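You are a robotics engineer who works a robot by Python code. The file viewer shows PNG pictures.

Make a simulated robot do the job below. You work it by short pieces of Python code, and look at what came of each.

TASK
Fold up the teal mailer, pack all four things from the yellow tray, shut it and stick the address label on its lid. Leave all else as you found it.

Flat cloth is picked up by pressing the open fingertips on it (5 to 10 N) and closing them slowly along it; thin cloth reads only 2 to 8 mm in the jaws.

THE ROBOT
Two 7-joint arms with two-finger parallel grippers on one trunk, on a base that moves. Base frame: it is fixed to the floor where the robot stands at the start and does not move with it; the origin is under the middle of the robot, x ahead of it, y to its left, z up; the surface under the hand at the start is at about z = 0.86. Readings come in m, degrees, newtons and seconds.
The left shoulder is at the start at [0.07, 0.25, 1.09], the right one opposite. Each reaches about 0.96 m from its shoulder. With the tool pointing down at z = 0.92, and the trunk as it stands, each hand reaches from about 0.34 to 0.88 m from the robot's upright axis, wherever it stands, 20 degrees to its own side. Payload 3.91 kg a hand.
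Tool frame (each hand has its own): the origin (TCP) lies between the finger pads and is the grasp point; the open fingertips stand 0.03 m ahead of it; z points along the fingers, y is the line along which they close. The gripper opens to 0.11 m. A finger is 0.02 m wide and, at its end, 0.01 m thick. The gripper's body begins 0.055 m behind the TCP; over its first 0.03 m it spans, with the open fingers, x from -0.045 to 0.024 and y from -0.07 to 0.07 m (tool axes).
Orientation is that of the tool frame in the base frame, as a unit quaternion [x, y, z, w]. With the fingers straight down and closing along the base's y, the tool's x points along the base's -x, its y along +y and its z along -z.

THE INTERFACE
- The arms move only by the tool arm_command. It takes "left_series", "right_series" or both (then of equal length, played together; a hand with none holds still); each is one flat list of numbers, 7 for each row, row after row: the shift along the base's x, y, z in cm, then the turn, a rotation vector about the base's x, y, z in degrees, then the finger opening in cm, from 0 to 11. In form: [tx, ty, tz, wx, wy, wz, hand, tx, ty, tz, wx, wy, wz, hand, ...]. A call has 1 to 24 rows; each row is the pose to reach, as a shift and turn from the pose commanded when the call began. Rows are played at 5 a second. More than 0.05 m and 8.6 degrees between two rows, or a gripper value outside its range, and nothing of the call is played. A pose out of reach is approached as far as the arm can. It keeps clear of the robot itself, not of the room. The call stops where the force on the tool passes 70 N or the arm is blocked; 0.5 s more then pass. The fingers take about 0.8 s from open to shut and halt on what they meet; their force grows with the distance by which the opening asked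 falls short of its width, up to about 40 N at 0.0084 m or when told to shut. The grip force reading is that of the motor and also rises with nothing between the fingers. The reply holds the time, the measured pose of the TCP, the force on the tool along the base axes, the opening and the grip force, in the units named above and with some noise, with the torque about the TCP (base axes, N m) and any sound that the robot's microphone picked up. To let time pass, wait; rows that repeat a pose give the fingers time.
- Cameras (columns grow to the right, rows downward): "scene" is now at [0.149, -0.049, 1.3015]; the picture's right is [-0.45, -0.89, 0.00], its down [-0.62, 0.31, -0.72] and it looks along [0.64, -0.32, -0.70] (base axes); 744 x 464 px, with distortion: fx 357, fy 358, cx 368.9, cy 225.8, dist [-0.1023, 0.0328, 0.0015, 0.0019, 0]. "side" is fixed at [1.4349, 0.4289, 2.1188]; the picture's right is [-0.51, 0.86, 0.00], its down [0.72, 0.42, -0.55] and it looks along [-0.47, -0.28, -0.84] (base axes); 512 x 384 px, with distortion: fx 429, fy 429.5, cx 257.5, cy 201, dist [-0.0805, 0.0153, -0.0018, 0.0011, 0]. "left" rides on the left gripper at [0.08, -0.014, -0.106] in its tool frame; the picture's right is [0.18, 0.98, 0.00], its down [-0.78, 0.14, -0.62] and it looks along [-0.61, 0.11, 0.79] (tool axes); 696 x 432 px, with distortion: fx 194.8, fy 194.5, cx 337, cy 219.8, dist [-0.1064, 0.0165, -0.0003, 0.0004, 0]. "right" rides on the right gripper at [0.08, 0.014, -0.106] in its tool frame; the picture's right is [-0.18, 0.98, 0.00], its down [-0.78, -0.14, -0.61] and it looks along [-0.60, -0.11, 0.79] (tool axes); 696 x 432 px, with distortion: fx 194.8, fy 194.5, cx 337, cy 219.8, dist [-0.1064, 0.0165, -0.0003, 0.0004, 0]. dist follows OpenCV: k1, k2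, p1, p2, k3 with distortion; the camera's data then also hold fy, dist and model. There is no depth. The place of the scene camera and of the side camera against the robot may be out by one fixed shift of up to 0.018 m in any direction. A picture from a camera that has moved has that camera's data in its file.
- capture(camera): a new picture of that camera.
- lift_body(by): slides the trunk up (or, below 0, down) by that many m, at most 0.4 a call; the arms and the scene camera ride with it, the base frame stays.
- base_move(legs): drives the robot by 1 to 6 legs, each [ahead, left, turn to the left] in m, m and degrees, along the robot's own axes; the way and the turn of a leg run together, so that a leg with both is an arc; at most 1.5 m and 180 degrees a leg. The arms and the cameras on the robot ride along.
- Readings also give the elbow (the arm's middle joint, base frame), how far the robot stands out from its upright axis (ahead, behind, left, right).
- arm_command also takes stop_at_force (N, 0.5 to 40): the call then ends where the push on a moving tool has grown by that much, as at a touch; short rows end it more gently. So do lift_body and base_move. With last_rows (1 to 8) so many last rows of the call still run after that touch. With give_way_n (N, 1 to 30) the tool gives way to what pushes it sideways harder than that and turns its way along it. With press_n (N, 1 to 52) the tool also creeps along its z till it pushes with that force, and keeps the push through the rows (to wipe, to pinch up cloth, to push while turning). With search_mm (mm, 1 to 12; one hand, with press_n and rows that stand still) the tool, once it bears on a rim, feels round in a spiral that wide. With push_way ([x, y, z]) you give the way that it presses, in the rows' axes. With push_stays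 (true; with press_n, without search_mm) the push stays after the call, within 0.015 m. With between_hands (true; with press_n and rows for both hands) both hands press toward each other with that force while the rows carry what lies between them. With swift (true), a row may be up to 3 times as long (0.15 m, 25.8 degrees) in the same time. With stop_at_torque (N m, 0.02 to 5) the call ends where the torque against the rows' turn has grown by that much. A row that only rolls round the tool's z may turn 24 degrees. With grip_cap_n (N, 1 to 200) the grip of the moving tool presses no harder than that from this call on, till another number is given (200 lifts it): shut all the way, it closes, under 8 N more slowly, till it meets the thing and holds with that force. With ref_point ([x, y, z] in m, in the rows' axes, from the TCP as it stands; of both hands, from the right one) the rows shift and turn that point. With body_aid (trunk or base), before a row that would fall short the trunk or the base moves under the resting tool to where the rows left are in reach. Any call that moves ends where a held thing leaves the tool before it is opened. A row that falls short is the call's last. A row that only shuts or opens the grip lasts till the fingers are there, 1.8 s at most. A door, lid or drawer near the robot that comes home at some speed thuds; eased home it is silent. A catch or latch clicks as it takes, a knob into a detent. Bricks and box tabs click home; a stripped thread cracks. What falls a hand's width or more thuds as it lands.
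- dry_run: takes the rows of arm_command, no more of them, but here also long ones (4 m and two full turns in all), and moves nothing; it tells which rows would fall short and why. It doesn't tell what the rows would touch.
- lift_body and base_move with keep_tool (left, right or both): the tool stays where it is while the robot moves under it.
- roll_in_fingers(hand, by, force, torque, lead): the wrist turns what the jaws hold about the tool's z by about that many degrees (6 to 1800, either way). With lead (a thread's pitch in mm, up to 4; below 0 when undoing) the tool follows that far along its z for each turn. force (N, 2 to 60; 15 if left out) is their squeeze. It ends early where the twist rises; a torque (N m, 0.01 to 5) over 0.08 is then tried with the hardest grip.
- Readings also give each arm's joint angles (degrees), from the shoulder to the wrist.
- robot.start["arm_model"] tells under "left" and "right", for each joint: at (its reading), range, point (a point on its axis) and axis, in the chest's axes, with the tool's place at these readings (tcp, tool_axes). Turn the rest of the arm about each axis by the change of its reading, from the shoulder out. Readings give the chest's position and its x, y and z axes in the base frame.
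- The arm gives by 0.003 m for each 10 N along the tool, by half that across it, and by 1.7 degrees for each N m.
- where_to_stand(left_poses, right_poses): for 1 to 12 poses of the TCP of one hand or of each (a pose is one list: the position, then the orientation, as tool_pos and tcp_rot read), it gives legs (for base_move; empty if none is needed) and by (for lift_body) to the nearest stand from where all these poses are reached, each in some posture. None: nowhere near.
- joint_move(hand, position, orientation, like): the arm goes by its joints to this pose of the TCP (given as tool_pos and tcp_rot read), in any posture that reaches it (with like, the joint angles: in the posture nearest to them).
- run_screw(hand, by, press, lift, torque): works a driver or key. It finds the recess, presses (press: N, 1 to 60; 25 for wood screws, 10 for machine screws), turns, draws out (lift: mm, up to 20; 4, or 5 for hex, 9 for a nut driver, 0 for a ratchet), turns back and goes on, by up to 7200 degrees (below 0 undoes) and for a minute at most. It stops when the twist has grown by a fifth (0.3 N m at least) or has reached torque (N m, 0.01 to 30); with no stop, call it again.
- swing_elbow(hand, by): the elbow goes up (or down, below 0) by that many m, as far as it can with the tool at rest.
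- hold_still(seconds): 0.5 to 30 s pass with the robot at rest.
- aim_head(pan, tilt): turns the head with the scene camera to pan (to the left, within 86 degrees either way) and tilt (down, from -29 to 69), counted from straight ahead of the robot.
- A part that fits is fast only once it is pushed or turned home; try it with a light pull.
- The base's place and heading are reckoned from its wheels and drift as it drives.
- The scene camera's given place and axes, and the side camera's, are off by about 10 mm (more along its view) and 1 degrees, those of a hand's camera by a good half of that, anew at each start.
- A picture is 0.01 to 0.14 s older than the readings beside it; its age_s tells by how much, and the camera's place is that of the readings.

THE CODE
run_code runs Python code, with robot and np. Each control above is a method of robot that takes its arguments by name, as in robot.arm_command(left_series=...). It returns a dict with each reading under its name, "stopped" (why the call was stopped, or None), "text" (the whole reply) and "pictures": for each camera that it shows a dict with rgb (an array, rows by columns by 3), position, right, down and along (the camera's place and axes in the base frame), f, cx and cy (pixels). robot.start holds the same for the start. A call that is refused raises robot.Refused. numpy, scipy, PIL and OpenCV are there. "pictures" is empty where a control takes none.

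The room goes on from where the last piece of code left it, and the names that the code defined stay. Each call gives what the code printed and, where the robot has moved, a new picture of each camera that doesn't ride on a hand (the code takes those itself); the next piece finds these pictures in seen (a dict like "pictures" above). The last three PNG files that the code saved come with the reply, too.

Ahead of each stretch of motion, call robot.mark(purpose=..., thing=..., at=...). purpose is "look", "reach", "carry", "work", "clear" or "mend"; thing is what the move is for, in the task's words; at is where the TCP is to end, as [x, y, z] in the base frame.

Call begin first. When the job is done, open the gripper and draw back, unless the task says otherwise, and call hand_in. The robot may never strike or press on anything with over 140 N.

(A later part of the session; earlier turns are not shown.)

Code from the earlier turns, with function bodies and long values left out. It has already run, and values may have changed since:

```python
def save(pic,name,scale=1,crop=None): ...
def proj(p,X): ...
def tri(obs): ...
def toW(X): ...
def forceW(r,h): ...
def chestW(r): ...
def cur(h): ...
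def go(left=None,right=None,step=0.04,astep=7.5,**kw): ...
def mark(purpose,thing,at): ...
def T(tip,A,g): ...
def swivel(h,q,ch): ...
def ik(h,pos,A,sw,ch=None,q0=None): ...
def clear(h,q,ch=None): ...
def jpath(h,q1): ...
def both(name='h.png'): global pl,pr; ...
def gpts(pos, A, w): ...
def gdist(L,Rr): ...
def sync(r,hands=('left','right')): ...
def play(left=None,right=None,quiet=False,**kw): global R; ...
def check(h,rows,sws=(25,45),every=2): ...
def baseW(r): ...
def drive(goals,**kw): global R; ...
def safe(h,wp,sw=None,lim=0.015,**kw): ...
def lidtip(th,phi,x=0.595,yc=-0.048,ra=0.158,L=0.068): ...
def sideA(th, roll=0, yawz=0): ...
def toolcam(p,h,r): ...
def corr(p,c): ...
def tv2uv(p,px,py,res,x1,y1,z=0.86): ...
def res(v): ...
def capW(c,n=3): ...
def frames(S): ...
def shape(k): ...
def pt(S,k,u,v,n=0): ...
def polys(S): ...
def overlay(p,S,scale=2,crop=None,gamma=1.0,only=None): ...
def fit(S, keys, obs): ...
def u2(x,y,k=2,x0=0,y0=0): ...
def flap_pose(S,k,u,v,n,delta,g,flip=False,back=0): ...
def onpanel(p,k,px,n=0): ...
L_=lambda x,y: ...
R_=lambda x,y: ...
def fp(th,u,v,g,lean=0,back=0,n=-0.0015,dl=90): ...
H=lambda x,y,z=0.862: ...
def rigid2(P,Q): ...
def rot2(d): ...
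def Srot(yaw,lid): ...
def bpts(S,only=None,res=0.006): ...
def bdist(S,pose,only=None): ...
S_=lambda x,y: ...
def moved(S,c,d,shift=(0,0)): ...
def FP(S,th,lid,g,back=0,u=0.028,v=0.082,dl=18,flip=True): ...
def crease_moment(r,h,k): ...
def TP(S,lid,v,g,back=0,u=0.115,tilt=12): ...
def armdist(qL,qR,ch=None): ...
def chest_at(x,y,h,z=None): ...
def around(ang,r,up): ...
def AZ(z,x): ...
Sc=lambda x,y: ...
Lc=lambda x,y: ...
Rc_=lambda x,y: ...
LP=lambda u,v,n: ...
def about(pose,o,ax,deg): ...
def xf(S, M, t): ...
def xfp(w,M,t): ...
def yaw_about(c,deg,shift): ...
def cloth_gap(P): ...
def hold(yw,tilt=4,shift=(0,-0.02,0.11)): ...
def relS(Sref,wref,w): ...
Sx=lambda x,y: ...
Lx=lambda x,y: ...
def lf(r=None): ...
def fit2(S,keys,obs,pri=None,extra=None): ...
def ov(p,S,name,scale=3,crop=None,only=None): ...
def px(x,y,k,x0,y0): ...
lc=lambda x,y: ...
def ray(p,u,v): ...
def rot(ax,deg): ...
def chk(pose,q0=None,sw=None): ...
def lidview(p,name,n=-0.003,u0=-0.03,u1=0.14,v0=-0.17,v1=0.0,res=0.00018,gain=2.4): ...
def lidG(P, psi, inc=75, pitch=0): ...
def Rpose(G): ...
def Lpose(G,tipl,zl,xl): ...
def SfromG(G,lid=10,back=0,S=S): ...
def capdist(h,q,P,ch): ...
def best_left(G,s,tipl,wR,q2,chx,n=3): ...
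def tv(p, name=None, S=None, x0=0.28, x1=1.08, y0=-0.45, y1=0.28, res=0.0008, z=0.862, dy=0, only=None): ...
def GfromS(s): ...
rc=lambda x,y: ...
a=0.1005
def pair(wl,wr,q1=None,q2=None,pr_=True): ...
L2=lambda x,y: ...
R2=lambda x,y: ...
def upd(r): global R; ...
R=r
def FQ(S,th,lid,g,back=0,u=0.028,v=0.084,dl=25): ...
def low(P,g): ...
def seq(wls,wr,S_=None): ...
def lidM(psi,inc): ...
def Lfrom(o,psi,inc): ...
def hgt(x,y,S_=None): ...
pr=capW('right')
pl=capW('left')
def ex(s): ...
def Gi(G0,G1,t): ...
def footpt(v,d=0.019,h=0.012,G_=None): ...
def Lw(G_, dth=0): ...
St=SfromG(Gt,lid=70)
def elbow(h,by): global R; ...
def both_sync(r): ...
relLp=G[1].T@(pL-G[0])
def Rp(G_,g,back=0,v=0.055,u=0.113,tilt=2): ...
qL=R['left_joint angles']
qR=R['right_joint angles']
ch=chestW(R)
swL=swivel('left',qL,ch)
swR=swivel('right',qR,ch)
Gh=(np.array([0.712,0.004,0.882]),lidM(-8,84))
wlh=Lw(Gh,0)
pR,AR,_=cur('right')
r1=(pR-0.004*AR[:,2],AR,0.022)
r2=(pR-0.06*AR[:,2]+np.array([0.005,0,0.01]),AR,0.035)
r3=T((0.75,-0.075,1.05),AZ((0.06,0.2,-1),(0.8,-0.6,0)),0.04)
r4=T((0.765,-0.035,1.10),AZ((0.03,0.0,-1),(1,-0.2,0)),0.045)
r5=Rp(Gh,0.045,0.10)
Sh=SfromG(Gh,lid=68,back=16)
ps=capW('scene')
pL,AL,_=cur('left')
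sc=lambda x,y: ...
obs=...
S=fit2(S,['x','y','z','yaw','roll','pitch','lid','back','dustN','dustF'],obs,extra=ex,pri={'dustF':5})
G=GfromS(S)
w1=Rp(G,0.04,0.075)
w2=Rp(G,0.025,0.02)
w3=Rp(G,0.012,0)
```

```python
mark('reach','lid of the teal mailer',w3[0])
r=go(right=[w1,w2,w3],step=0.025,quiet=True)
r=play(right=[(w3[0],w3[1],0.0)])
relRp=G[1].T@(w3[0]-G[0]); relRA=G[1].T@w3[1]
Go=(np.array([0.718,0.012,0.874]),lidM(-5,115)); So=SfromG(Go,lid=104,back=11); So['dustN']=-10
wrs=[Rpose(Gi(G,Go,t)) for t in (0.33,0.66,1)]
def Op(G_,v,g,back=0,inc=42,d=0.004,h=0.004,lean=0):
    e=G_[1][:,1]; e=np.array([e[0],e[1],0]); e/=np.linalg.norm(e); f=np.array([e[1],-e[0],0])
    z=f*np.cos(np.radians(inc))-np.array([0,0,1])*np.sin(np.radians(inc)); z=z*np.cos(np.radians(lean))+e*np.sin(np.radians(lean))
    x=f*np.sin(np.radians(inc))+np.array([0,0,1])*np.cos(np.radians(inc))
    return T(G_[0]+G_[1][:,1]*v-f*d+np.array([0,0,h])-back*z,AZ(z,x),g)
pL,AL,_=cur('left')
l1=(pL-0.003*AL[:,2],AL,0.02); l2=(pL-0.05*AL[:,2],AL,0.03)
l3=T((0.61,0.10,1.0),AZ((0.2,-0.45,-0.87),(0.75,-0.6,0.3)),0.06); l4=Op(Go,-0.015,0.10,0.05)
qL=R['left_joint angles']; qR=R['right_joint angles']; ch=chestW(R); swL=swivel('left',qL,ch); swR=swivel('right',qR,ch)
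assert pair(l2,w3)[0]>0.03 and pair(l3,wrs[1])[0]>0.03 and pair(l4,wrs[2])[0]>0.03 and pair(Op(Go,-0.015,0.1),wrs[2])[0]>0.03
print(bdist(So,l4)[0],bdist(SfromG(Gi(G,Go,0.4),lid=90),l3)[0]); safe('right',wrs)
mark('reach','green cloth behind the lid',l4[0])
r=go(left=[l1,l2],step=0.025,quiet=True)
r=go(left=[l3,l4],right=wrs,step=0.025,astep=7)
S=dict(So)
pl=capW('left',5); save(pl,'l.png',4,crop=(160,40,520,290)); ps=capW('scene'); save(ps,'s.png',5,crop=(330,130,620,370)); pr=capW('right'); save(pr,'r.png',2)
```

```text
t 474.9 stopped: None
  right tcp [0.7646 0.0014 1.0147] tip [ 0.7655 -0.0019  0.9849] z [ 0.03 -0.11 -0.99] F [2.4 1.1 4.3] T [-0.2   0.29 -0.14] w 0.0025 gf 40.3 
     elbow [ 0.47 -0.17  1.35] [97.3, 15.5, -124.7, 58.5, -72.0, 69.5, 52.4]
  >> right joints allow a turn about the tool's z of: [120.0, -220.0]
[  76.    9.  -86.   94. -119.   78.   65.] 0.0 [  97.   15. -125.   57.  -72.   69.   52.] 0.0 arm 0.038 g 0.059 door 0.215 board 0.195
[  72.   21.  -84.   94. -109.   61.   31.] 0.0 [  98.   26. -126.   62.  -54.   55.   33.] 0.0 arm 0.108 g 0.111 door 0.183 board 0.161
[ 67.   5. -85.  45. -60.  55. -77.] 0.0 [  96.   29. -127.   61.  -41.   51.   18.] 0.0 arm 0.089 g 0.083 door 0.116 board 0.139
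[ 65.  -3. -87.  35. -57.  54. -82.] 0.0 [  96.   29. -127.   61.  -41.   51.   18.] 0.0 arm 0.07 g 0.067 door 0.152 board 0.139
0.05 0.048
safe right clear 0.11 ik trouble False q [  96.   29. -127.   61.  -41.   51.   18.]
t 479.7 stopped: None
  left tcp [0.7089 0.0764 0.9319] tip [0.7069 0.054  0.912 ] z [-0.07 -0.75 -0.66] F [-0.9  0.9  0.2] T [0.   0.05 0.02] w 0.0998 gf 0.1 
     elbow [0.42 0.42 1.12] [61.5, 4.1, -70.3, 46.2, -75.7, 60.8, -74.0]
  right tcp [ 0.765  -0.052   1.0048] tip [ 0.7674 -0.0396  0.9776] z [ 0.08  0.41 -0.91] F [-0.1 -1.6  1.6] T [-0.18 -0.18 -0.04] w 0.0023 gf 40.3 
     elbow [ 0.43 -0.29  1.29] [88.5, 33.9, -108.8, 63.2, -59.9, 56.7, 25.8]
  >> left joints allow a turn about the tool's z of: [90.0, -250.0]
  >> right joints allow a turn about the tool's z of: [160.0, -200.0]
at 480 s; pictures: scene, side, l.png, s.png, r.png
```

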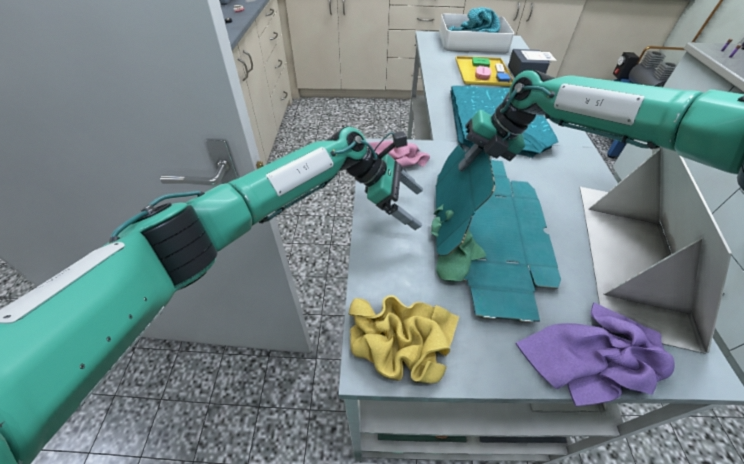

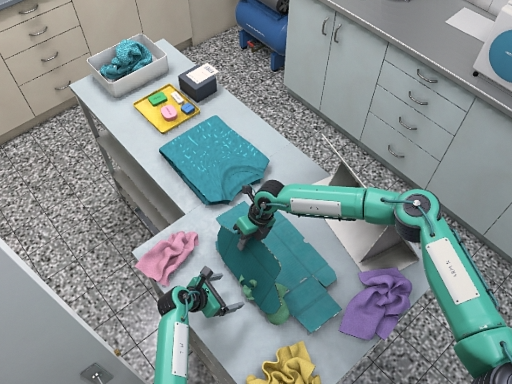

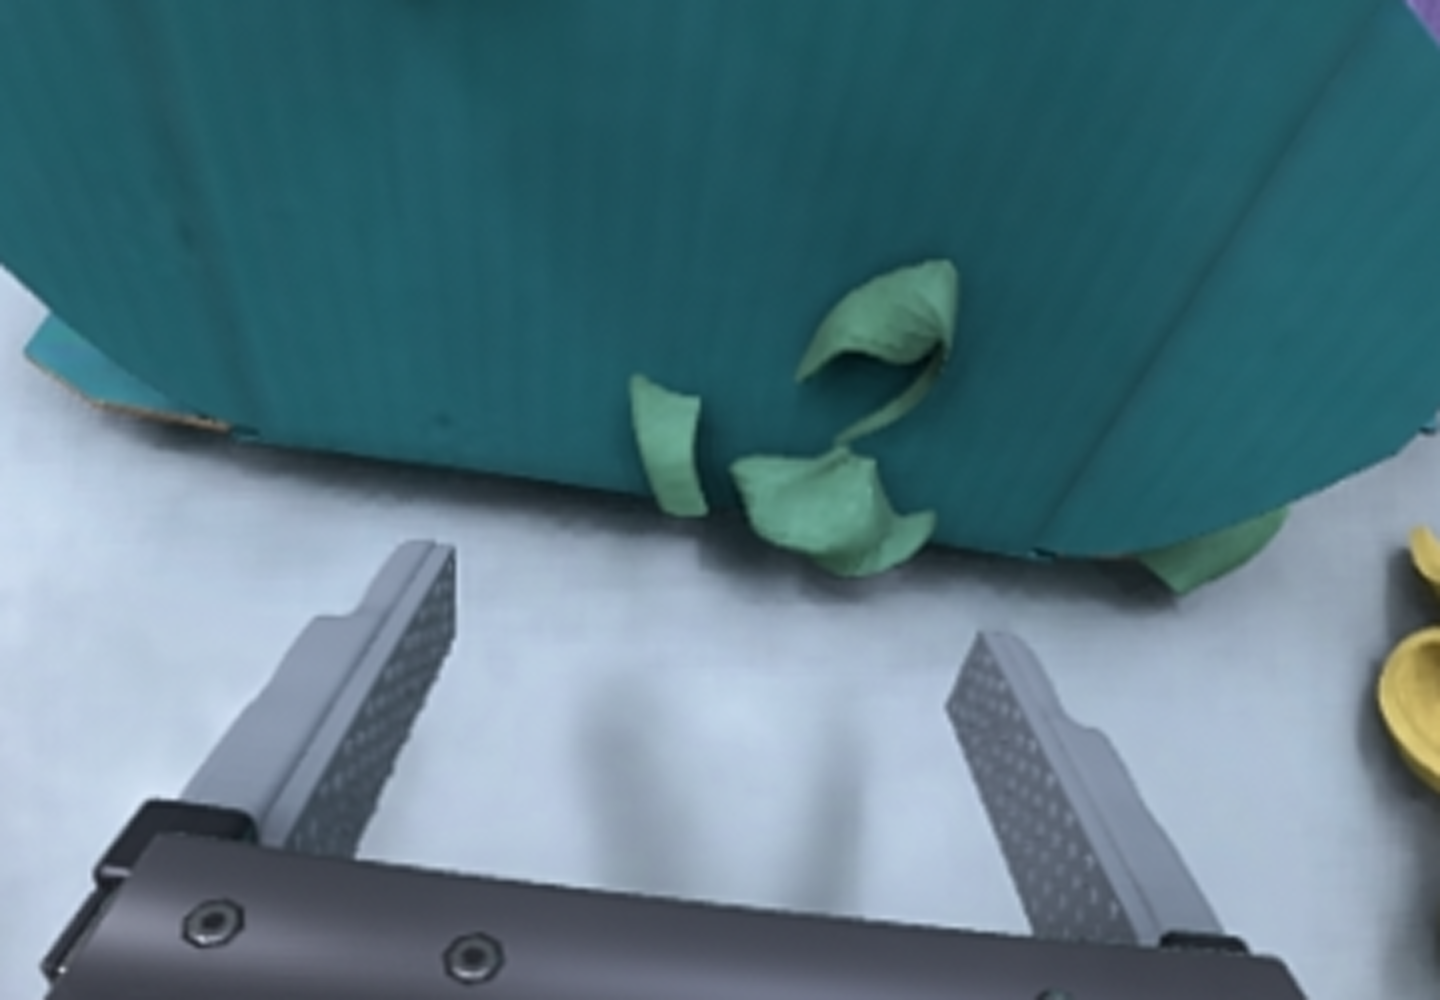

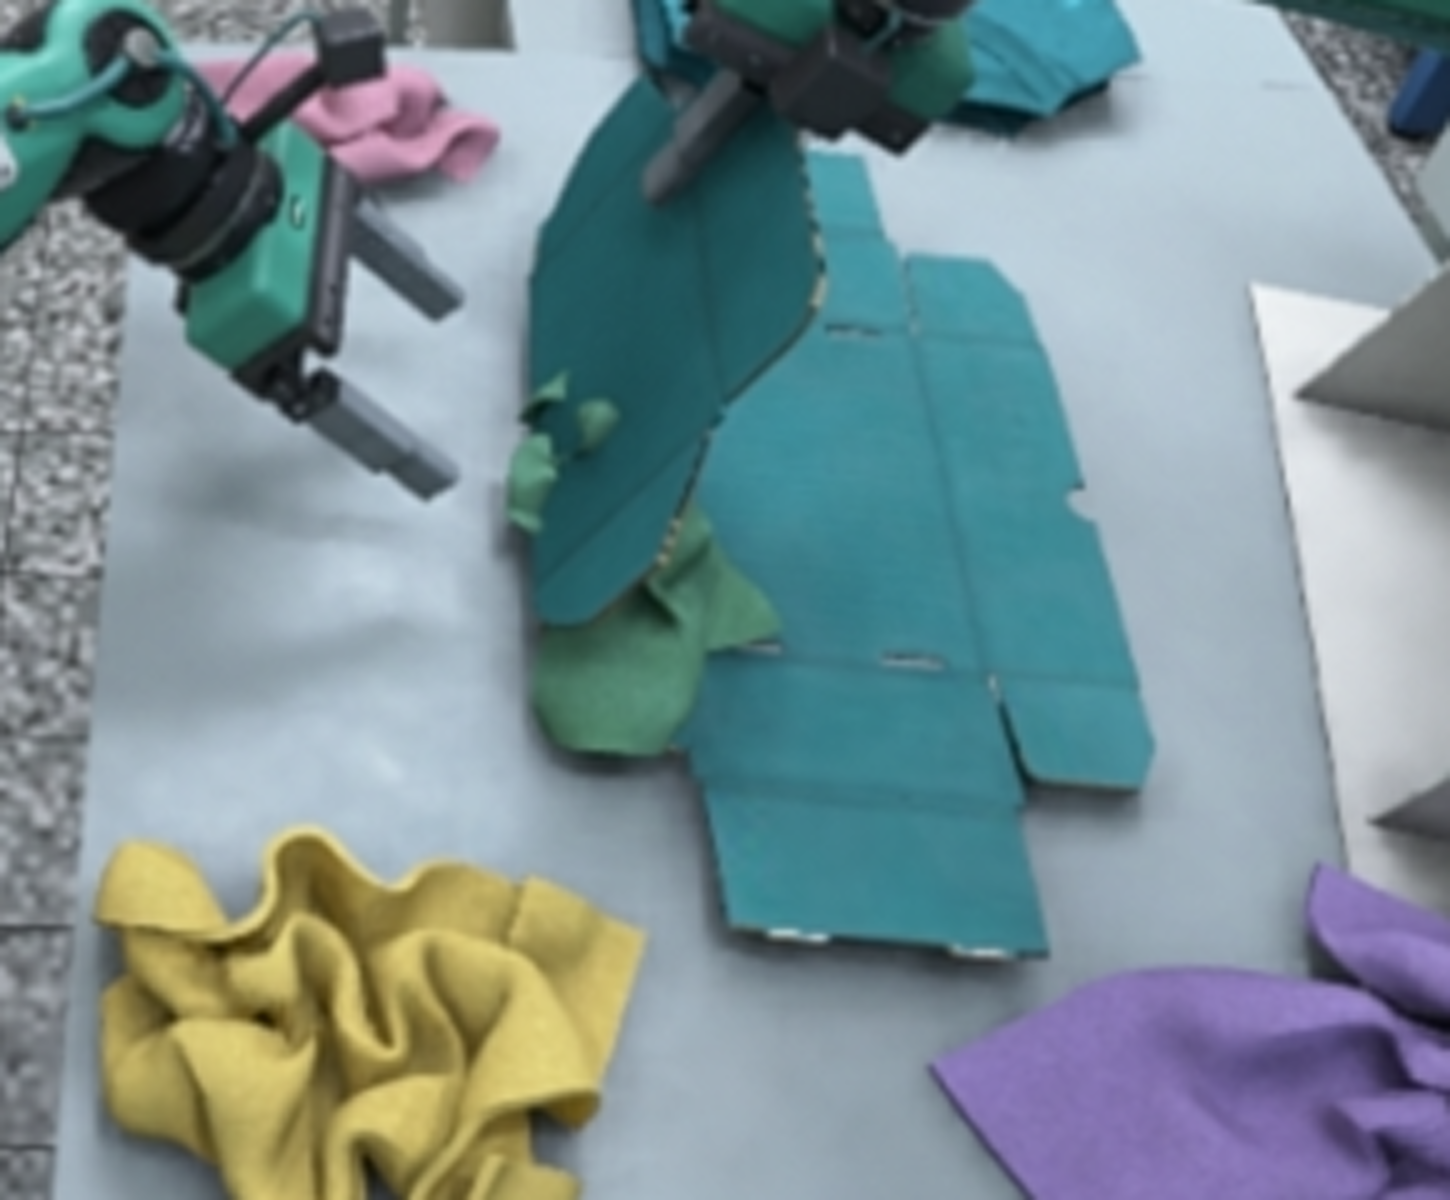

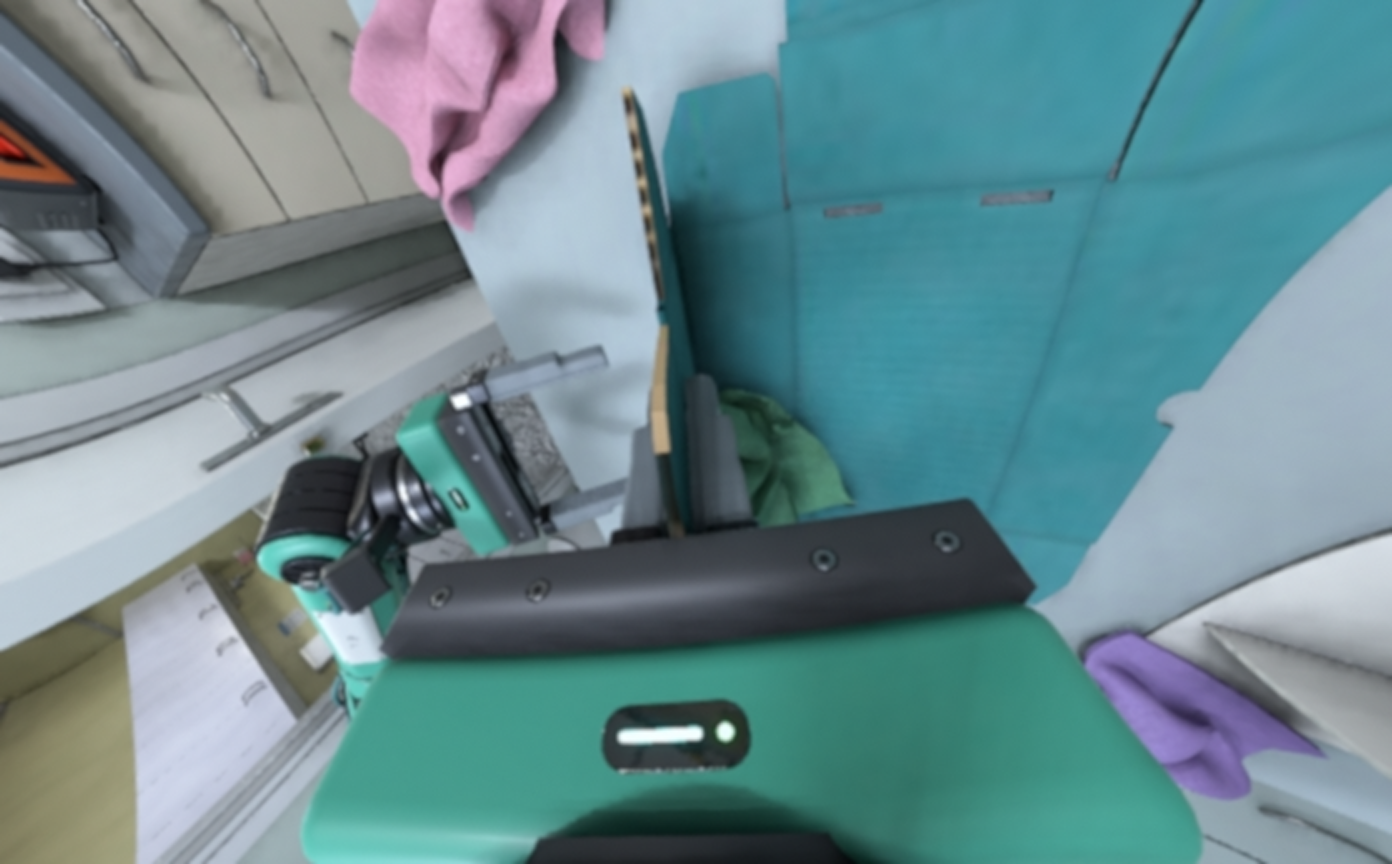

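```python
lc=lambda x,y:px(x,y,4,160,40); sc=lambda x,y:px(x,y,5,330,130)
pR,AR,_=cur('right'); pRm=toW(np.array(R['right_tool_pos']))
def exR(s):
    o=pt(s,'lid',0,0,-0.0015); n=pt(s,'lid',0,0,0.9985)-o
    return [(pRm-o)@n/0.002,n@AR[:,0]/0.03,n@AR[:,2]/0.03]
obs=[(pl,'lid',(0,0.1,-0.003),lc(257,433),1),(pl,'lid',(0,-0.1,-0.003),lc(1036,553),1),(ps,'lid',(0.128,-0.1,-0.003),sc(720,418),1),(ps,'base',(-a,-0.035,0),sc(912,660),1),(ps,'base',(a,0.035,0),sc(852,330),1),(ps,'front',(0.067,-0.1045,0),sc(1139,688),1),(ps,'front',(0.067,0.1045,0),sc(1042,346),1),
(pr,'base',(a,0.035,0),px(853,211,2,0,0),0.5),(pr,'base',(a,-0.035,0),px(1016,198,2,0,0),0.5),(pr,'lid',(0.128,0.1,-0.0015),px(661,308,2,0,0),0.5)]
S=fit2(S,['x','y','z','yaw','roll','pitch','lid','back'],obs,extra=exR)
G=GfromS(S); print(G[0].round(4),G[1].round(3))
V=lidview(pl,'v.png',u0=-0.03,u1=0.10,v0=-0.17,v1=0.03,res=0.00016,gain=1.5)
for nm,l_,s_ in (('tailtop',(636,377),(563,373)),('tailtip',(703,514),(521,412)),('lowtip',(860,575),(510,500)),('lownear',(932,515),(535,530)),('round',(940,270),(605,410))):
    X=tri([(pl,*lc(*l_)),(ps,*sc(*s_))]); X=X[0] if isinstance(X,tuple) else X; print(nm,np.round(X,3),(G[1].T@(X-G[0])).round(3))
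```

```text
{'x': 0.7056, 'y': -0.1299, 'z': 0.8701, 'yaw': -4.2797, 'roll': 7.9842, 'pitch': 0.1182, 'lid': 114.8525, 'back': -10.3327}
res [ -1.5  -0.1   0.3  -0.7  -0.5   1.9   3.6  -0.5 -23.1  -5.2   0.9   3.
   1.7   3.1   4.6   2.    5.6   1.8   0.2  -0.9   0.1   0.4  -1.4]
[0.7156 0.0035 0.8768] [[-0.027  0.997 -0.07 ]
 [-0.382 -0.074 -0.921]
 [ 0.924 -0.002 -0.383]]
tailtop [ 0.723 -0.002  0.909] [ 0.032  0.008 -0.008]
tailtip [0.708 0.019 0.897] [ 0.013 -0.009 -0.022]
lowtip [0.667 0.025 0.884] [-0.001 -0.05  -0.019]
lownear [0.649 0.013 0.887] [ 0.008 -0.067 -0.008]
round [ 0.67  -0.009  0.942] [ 0.067 -0.044 -0.01 ]
at 480 s; pictures: v.png
```

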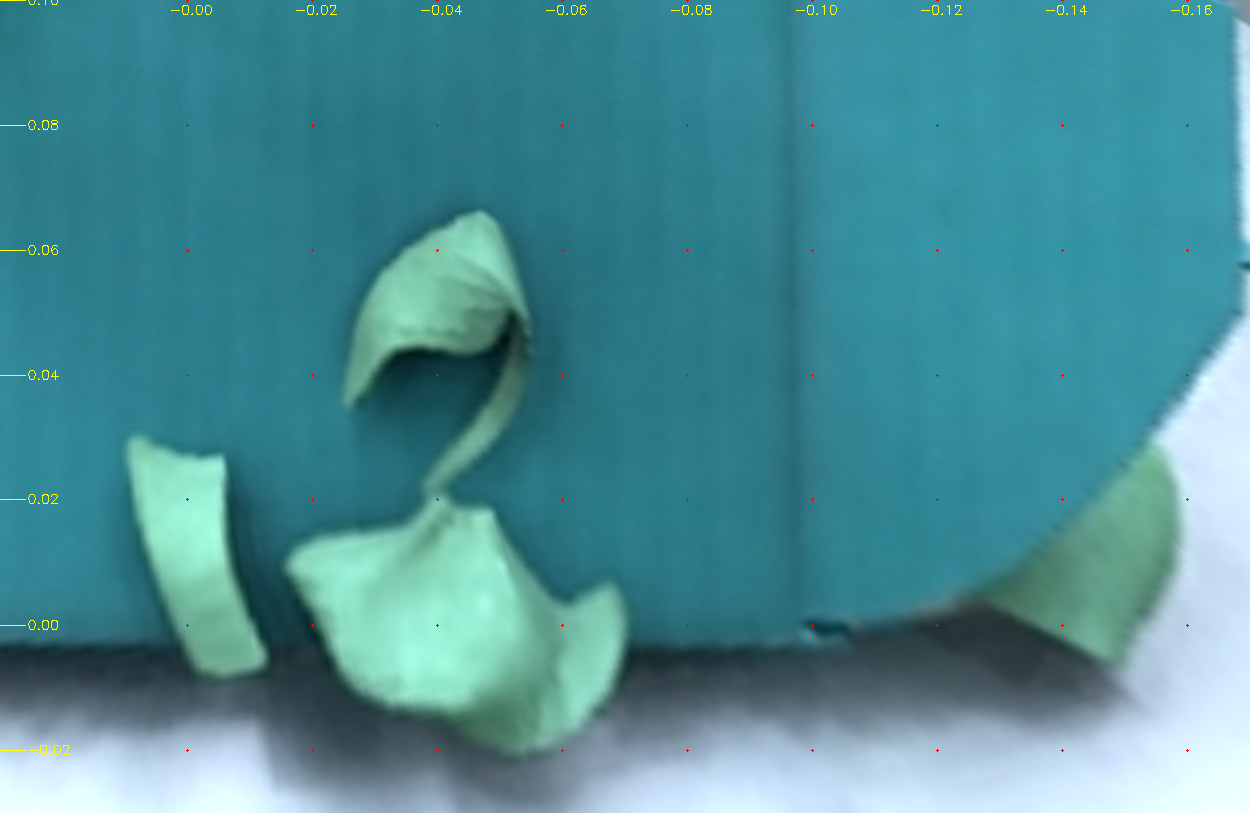

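```python
def Oq(u,v,n,g,tilt=8,G_=None):
    G_=G_ or G; eu,ev,en=G_[1].T
    z=en*np.cos(np.radians(tilt))-eu*np.sin(np.radians(tilt))
    return T(G_[0]+G_[1]@np.array([u,v,n]),AZ(z,eu),g)
qL=R['left_joint angles']; qR=R['right_joint angles']; ch=chestW(R); swL=swivel('left',qL,ch); swR=swivel('right',qR,ch)
wR=cur('right')
g0=Oq(0.017,-0.03,-0.03,0.10); g1=Oq(0.015,-0.03,-0.007,0.10)
for w in (g0,g1,Oq(0.055,-0.10,-0.008,0),Oq(0.055,-0.2,-0.012,0)):
    print(gpts(*w)[:,2].min().round(3),end=' '); m=pair(w,wR); assert m[0]>0.03 and m[2]>0.04
mark('mend','green cloth behind the lid',g1[0])
r=go(left=[g0,g1],step=0.015,quiet=True)
print(forceW(r,'left').round(1)); plB=capW('left')
r=play(left=[(g1[0],g1[1],x) for x in (0.075,0.05,0.03,0.015,0.0)])
print(forceW(r,'right').round(1))
pl=capW('left'); save(plB,'l0.png',3,crop=(130,20,560,290)); save(pl,'l.png',4,crop=(160,20,520,290))
```

```text
0.894 [ 58.   4. -72.  45. -63.  55. -83.] 0.0 [  88.   33. -109.   61.  -59.   58.   25.] 0.0 arm 0.103 g 0.081 door 0.13 board 0.091
0.884 [ 58.   1. -73.  41. -61.  55. -85.] 0.0 [  88.   33. -109.   61.  -59.   58.   25.] 0.0 arm 0.09 g 0.076 door 0.148 board 0.091
0.921 [ 55.  10. -74.  68. -73.  47. -66.] 0.0 [  88.   33. -109.   61.  -59.   58.   25.] 0.0 arm 0.113 g 0.092 door 0.175 board 0.091
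0.923 [ 50.  19. -76.  90. -87.  41. -49.] 0.0 [  88.   33. -109.   61.  -59.   58.   25.] 0.0 arm 0.183 g 0.172 door 0.228 board 0.091
[-0.1  1.9  0.7]
t 488.9 stopped: None
  left tcp [0.6882 0.0321 0.9092] tip [0.6862 0.0062 0.8942] z [-0.06 -0.86 -0.5 ] F [ 0.1 -0.6  1.8] T [-0.04  0.03  0.  ] w 0.0062 gf 5.4 
     elbow [0.4  0.4  1.09] [55.2, 0.4, -64.7, 43.3, -70.2, 56.9, -82.8]
  >> left joints allow a turn about the tool's z of: [90.0, -270.0]
[ 0.2 -1.3  1.6]
at 489 s; pictures: scene, side, l0.png, l.png
```

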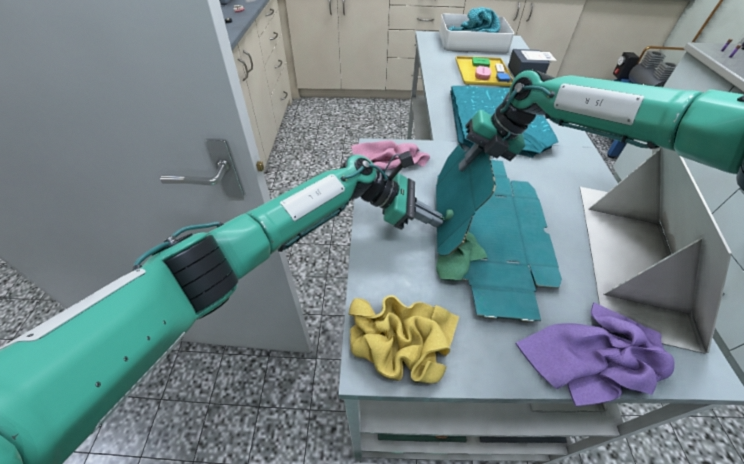

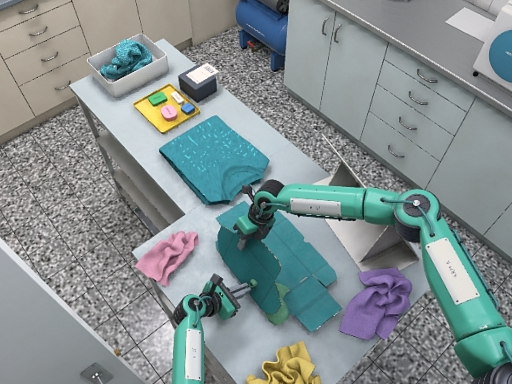

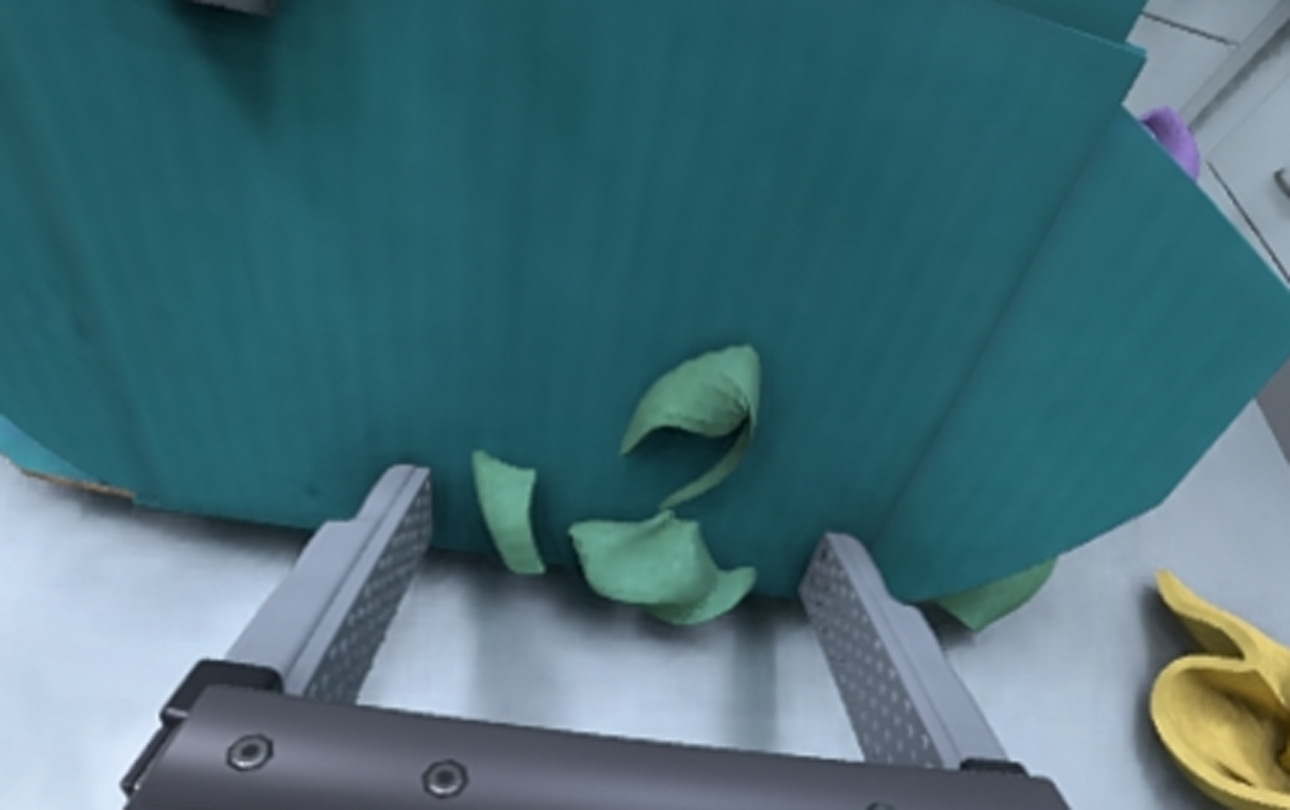

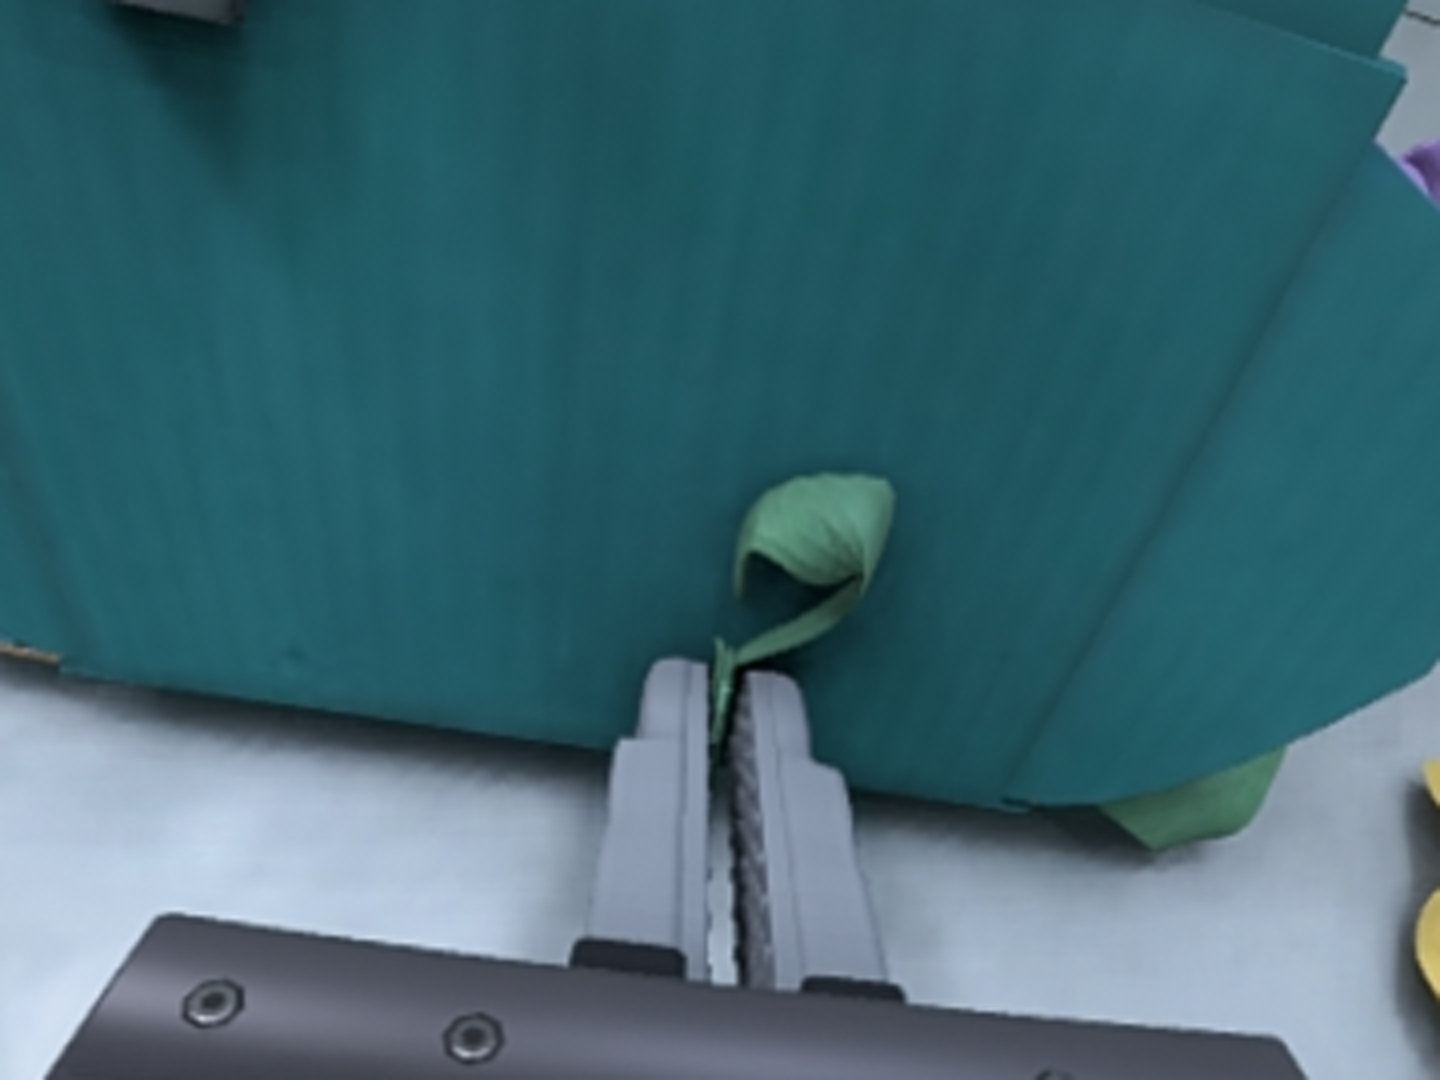

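```python
wp=[Oq(0.020,-0.035,-0.007,0),Oq(0.034,-0.06,-0.007,0),Oq(0.042,-0.09,-0.008,0),Oq(0.044,-0.12,-0.011,0)]
mark('mend','green cloth behind the lid',wp[-1][0])
r=go(left=wp,step=0.012,stop_at_force=8)
lf(r); print(r['right_wrist_torque'])
pl=capW('left'); save(pl,'l.png',4,crop=(160,20,520,290)); ps=capW('scene'); save(ps,'s.png',6,crop=(370,140,560,310))
```

```text
t 492.9 stopped: stopped in row 9 (left hand): the force on the tool changed by as much as was asked; the commanded pose now lies on the row's line, as far along as the tool got
  left tcp [0.6172 0.0289 0.9353] tip [0.6152 0.0031 0.9201] z [-0.06 -0.86 -0.51] F [1.7 1.7 0.4] T [0.06 0.05 0.14] w 0.0038 gf 39.7 
     elbow [0.38 0.47 1.07] [52.4, 10.1, -69.8, 68.0, -76.2, 49.2, -66.2]
  >> left joints allow a turn about the tool's z of: [100.0, -300.0]
  >> stopped in row 9 (left hand): the force on the tool changed by as much as was asked; the commanded pose now lies on the row's line, as far along as the tool got
tip lid [ 0.0429 -0.1001 -0.0093] F lid [-0.3  1.5 -1.8] Fr lid [ 2.2 -0.3 -0.2] w 0.0038 39.7 stopped in row 9 (left hand): the force on the tool changed by as much as was asked; the commanded pose now lies on the row's line, as far along as the tool got
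[0.01, 0.03, 0.09]
at 493 s; pictures: scene, side, l.png, s.png
```

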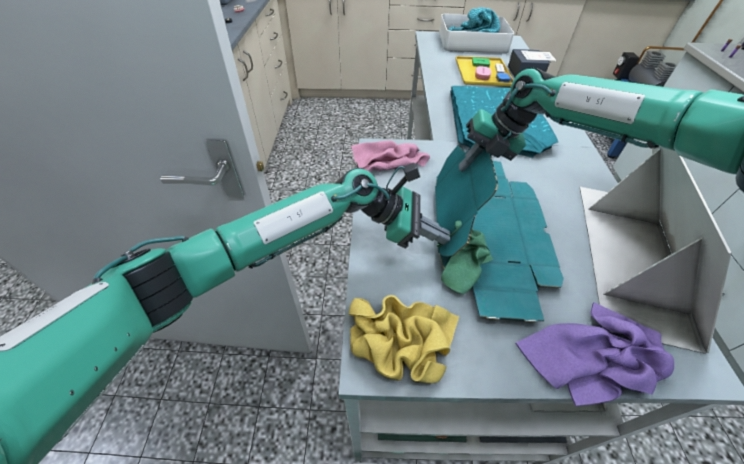

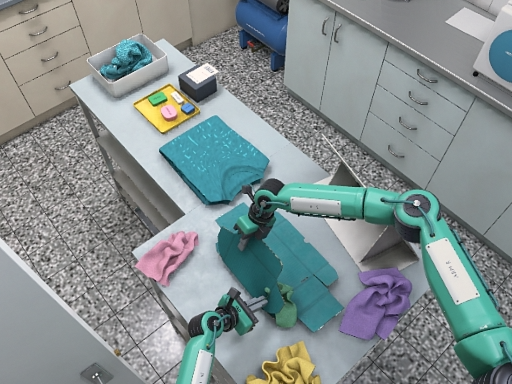

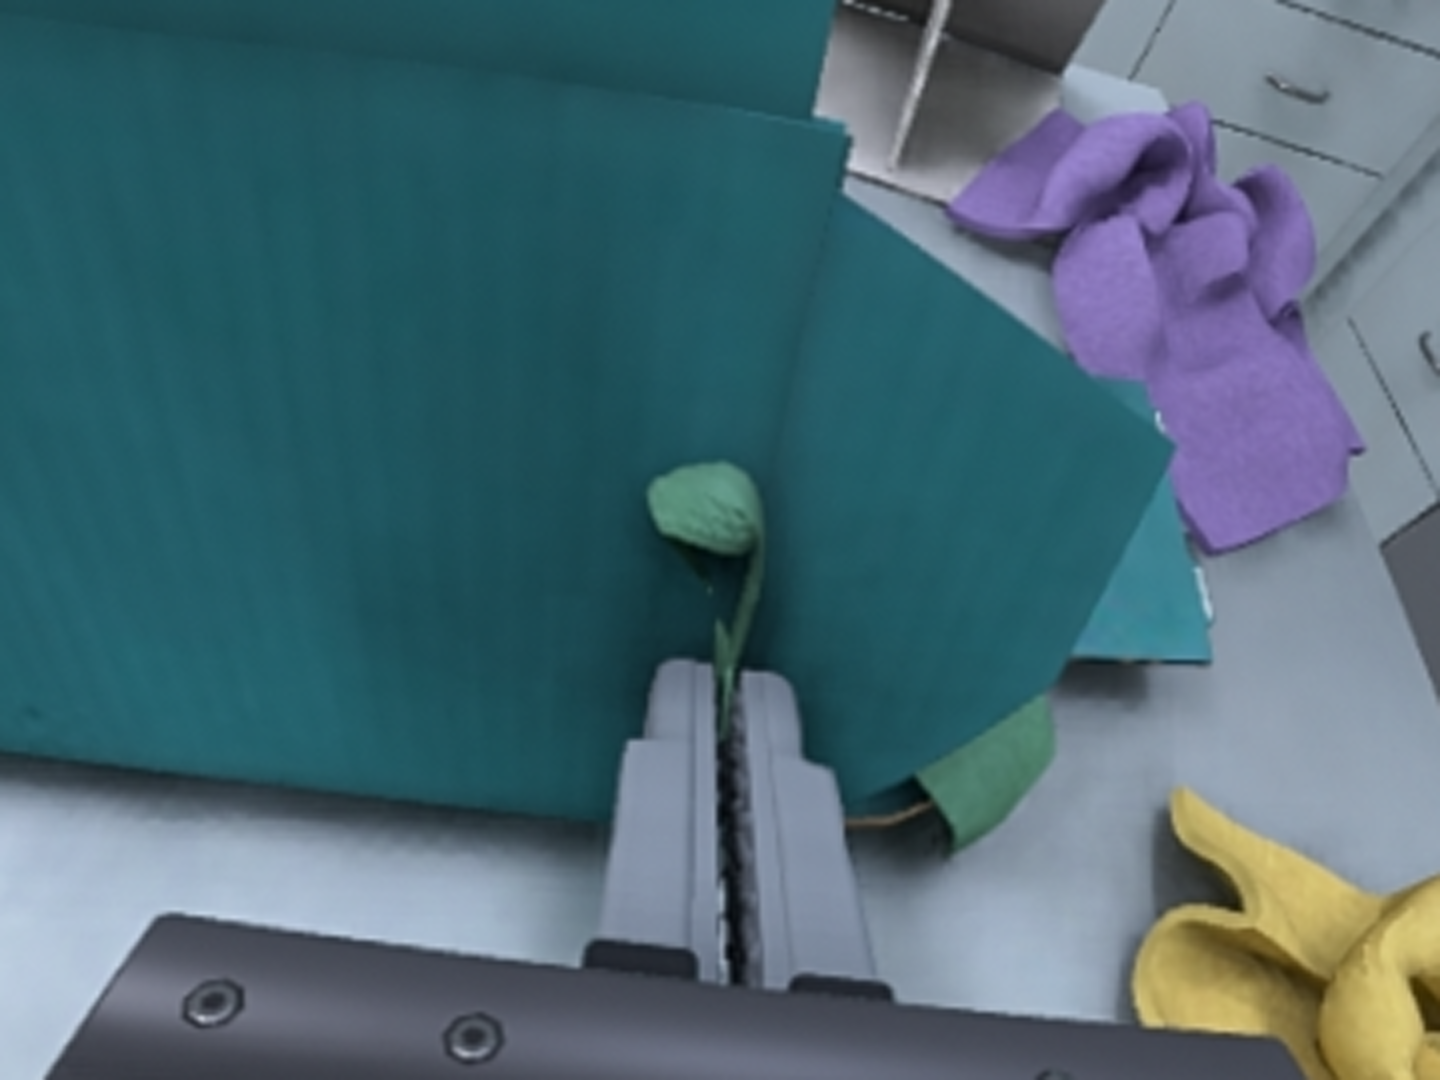

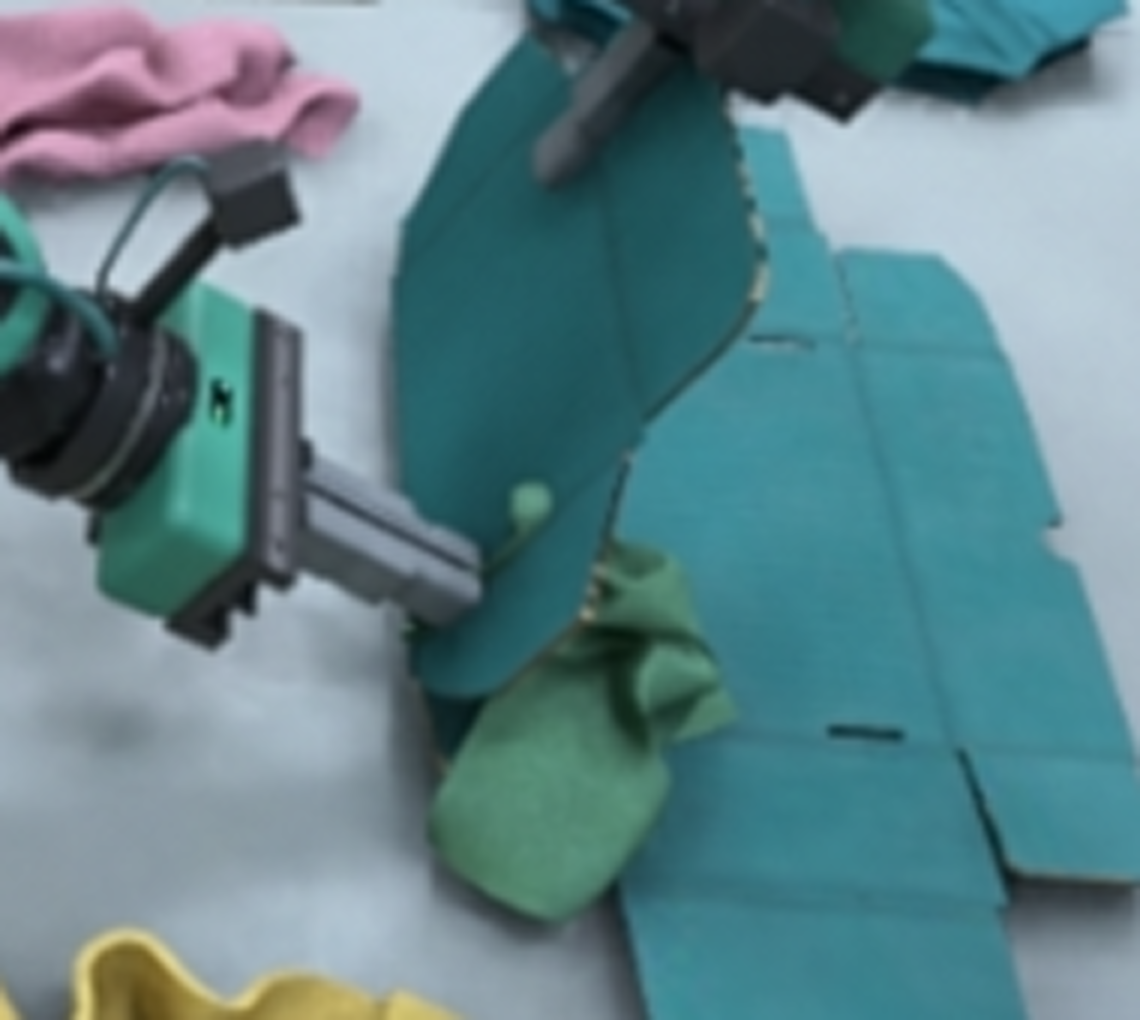

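```python
sync(R); pl=capW('left',8)
lc=lambda x,y:px(x,y,4,160,20); sc=lambda x,y:px(x,y,6,370,140)
pR,AR,_=cur('right'); pRm=toW(np.array(R['right_tool_pos']))
obs=[(pl,'lid',(0.128,-0.1,-0.003),lc(848,127),1),(ps,'lid',(0.128,-0.1,-0.003),sc(643,428),1),(ps,'lid',(0.128,0.1,-0.003),sc(580,75),0.0),(ps,'base',(-a,-0.035,0),sc(866,733),1),(ps,'base',(a,0.035,0),sc(781,343),1),(ps,'front',(0.067,0.1045,0),sc(1003,356),1),(ps,'front',(0,-0.1045,0),sc(960,750),1)]
def lineres(s,p,A,B,pts):
    a_,b_=[np.ravel(proj(p,pt(s,*x))) for x in (A,B)]; out=[]
    Q=proj(p,np.linspace(pt(s,*A),pt(s,*B),400))
    for q in pts:
        i=np.argmin(np.linalg.norm(Q-np.array(q),axis=1)); i=min(max(i,1),398); t=Q[i+1]-Q[i-1]; t/=np.linalg.norm(t); d=np.array(q)-Q[i]; out.append(t[0]*d[1]-t[1]*d[0])
    return out
exx=lambda s:exR(s)+lineres(s,pl,('lid',0.128,0.1,-0.003),('lid',0.128,-0.1,-0.003),[lc(30,24),lc(400,62),lc(780,114)])+lineres(s,pl,('lid',-0.001,0.1,-0.003),('lid',-0.001,-0.1,-0.003),[lc(20,753),lc(300,790),lc(590,820)])+lineres(s,pl,('lid',0,-0.1,-0.003),('lid',0.128,-0.1,-0.003),[lc(812,290),lc(778,440)])
S=fit2(S,['x','y','z','yaw','roll','pitch','lid','back'],obs,extra=exx); G=GfromS(S); print(G[0].round(4),G[1].round(3)); lf()
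V=lidview(pl,'v.png',u0=0.0,u1=0.15,v0=-0.17,v1=-0.05,res=0.00012,gain=1.5)
```

```text
{'x': 0.6989, 'y': -0.1296, 'z': 0.8763, 'yaw': -5.7237, 'roll': 7.0263, 'pitch': 2.7937, 'lid': 116.9891, 'back': -10.6778}
res [ -0.8   0.4  -2.9   1.1   0.   -0.    3.   -1.  -21.6  -4.9   5.3   5.1
   2.    0.4  -2.4  -1.5  -1.1   0.4   0.4  -0.5   3.5   2.2  -1.    0.
  -0.8]
[0.712  0.0036 0.8803] [[ 0.006  0.994 -0.108]
 [-0.399 -0.097 -0.912]
 [ 0.917 -0.049 -0.396]]
tip lid [ 0.0361 -0.0981 -0.0049] F lid [-0.3  1.5 -1.9] Fr lid [ 2.2 -0.4 -0.2] w 0.0038 39.7 stopped in row 9 (left hand): the force on the tool changed by as much as was asked; the commanded pose now lies on the row's line, as far along as the tool got
at 493 s; pictures: v.png
```

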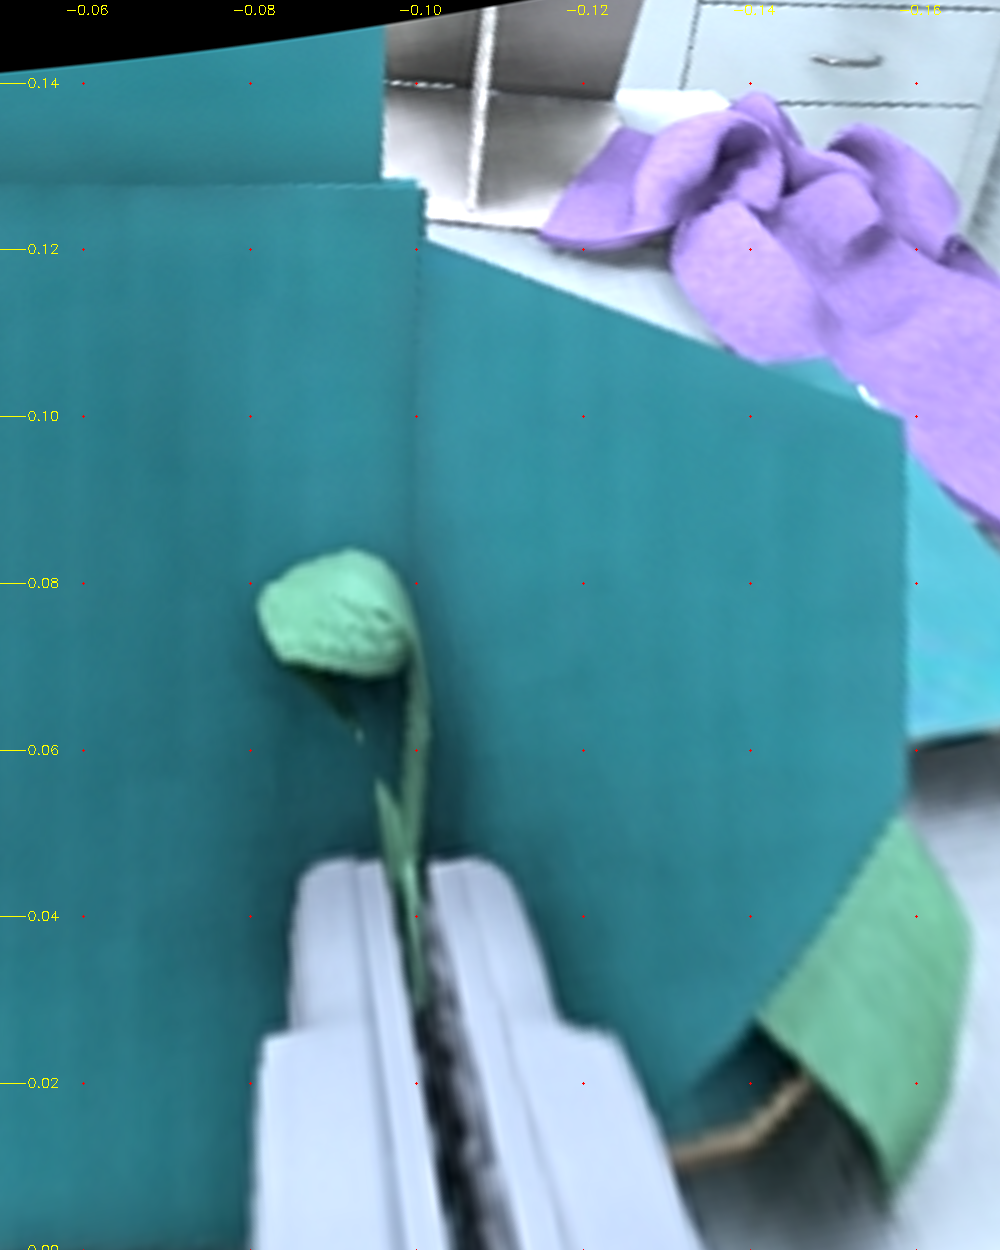

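```python
obs[4]=(ps,'base',(a,-0.035,0),sc(781,343),1)
S=fit2(S,['x','y','z','yaw','roll','pitch','lid','back'],obs,extra=exx); G=GfromS(S); print(G[0].round(4),G[1].round(3)); lf()
ps=capW('scene',12); sd=capW('side',12)
save(ps,'s.png',14,crop=(415,205,485,275)); save(sd,'d.png',16,crop=(240,280,305,335))
for nm,uvn in (('footcorner',(0,-0.1,-0.003)),('foot-0.07',(0,-0.07,-0.003)),('foot-0.04',(0,-0.04,-0.003))):
    q=np.ravel(proj(ps,LP(*uvn))); print(nm,((q-np.array([415,205])+0.5)*14).round())
```

```text
{'x': 0.7052, 'y': -0.1247, 'z': 0.8596, 'yaw': -2.6862, 'roll': -0.1763, 'pitch': 1.6082, 'lid': 94.8447, 'back': 19.2792}
res [-0.9  0.1 -1.1  1.9 -0.  -0.   0.2 -0.2 -0.4  0.8  0.9  0.3 -0.3 -0.5
 -0.4  0.3 -0.8  0.4  0.5 -0.2 -1.1  0.4  0.3  0.1 -0.8]
[0.7119 0.006  0.8813] [[ 0.007  0.999 -0.054]
 [-0.407 -0.047 -0.912]
 [ 0.914 -0.028 -0.406]]
tip lid [ 0.036  -0.0975 -0.0079] F lid [-0.3  1.6 -1.8] Fr lid [ 2.2 -0.3 -0.3] w 0.0038 39.7 stopped in row 9 (left hand): the force on the tool changed by as much as was asked; the commanded pose now lies on the row's line, as far along as the tool got
footcorner [335. 631.]
foot-0.07 [326. 479.]
foot-0.04 [318. 334.]
at 493 s; pictures: s.png, d.png
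```

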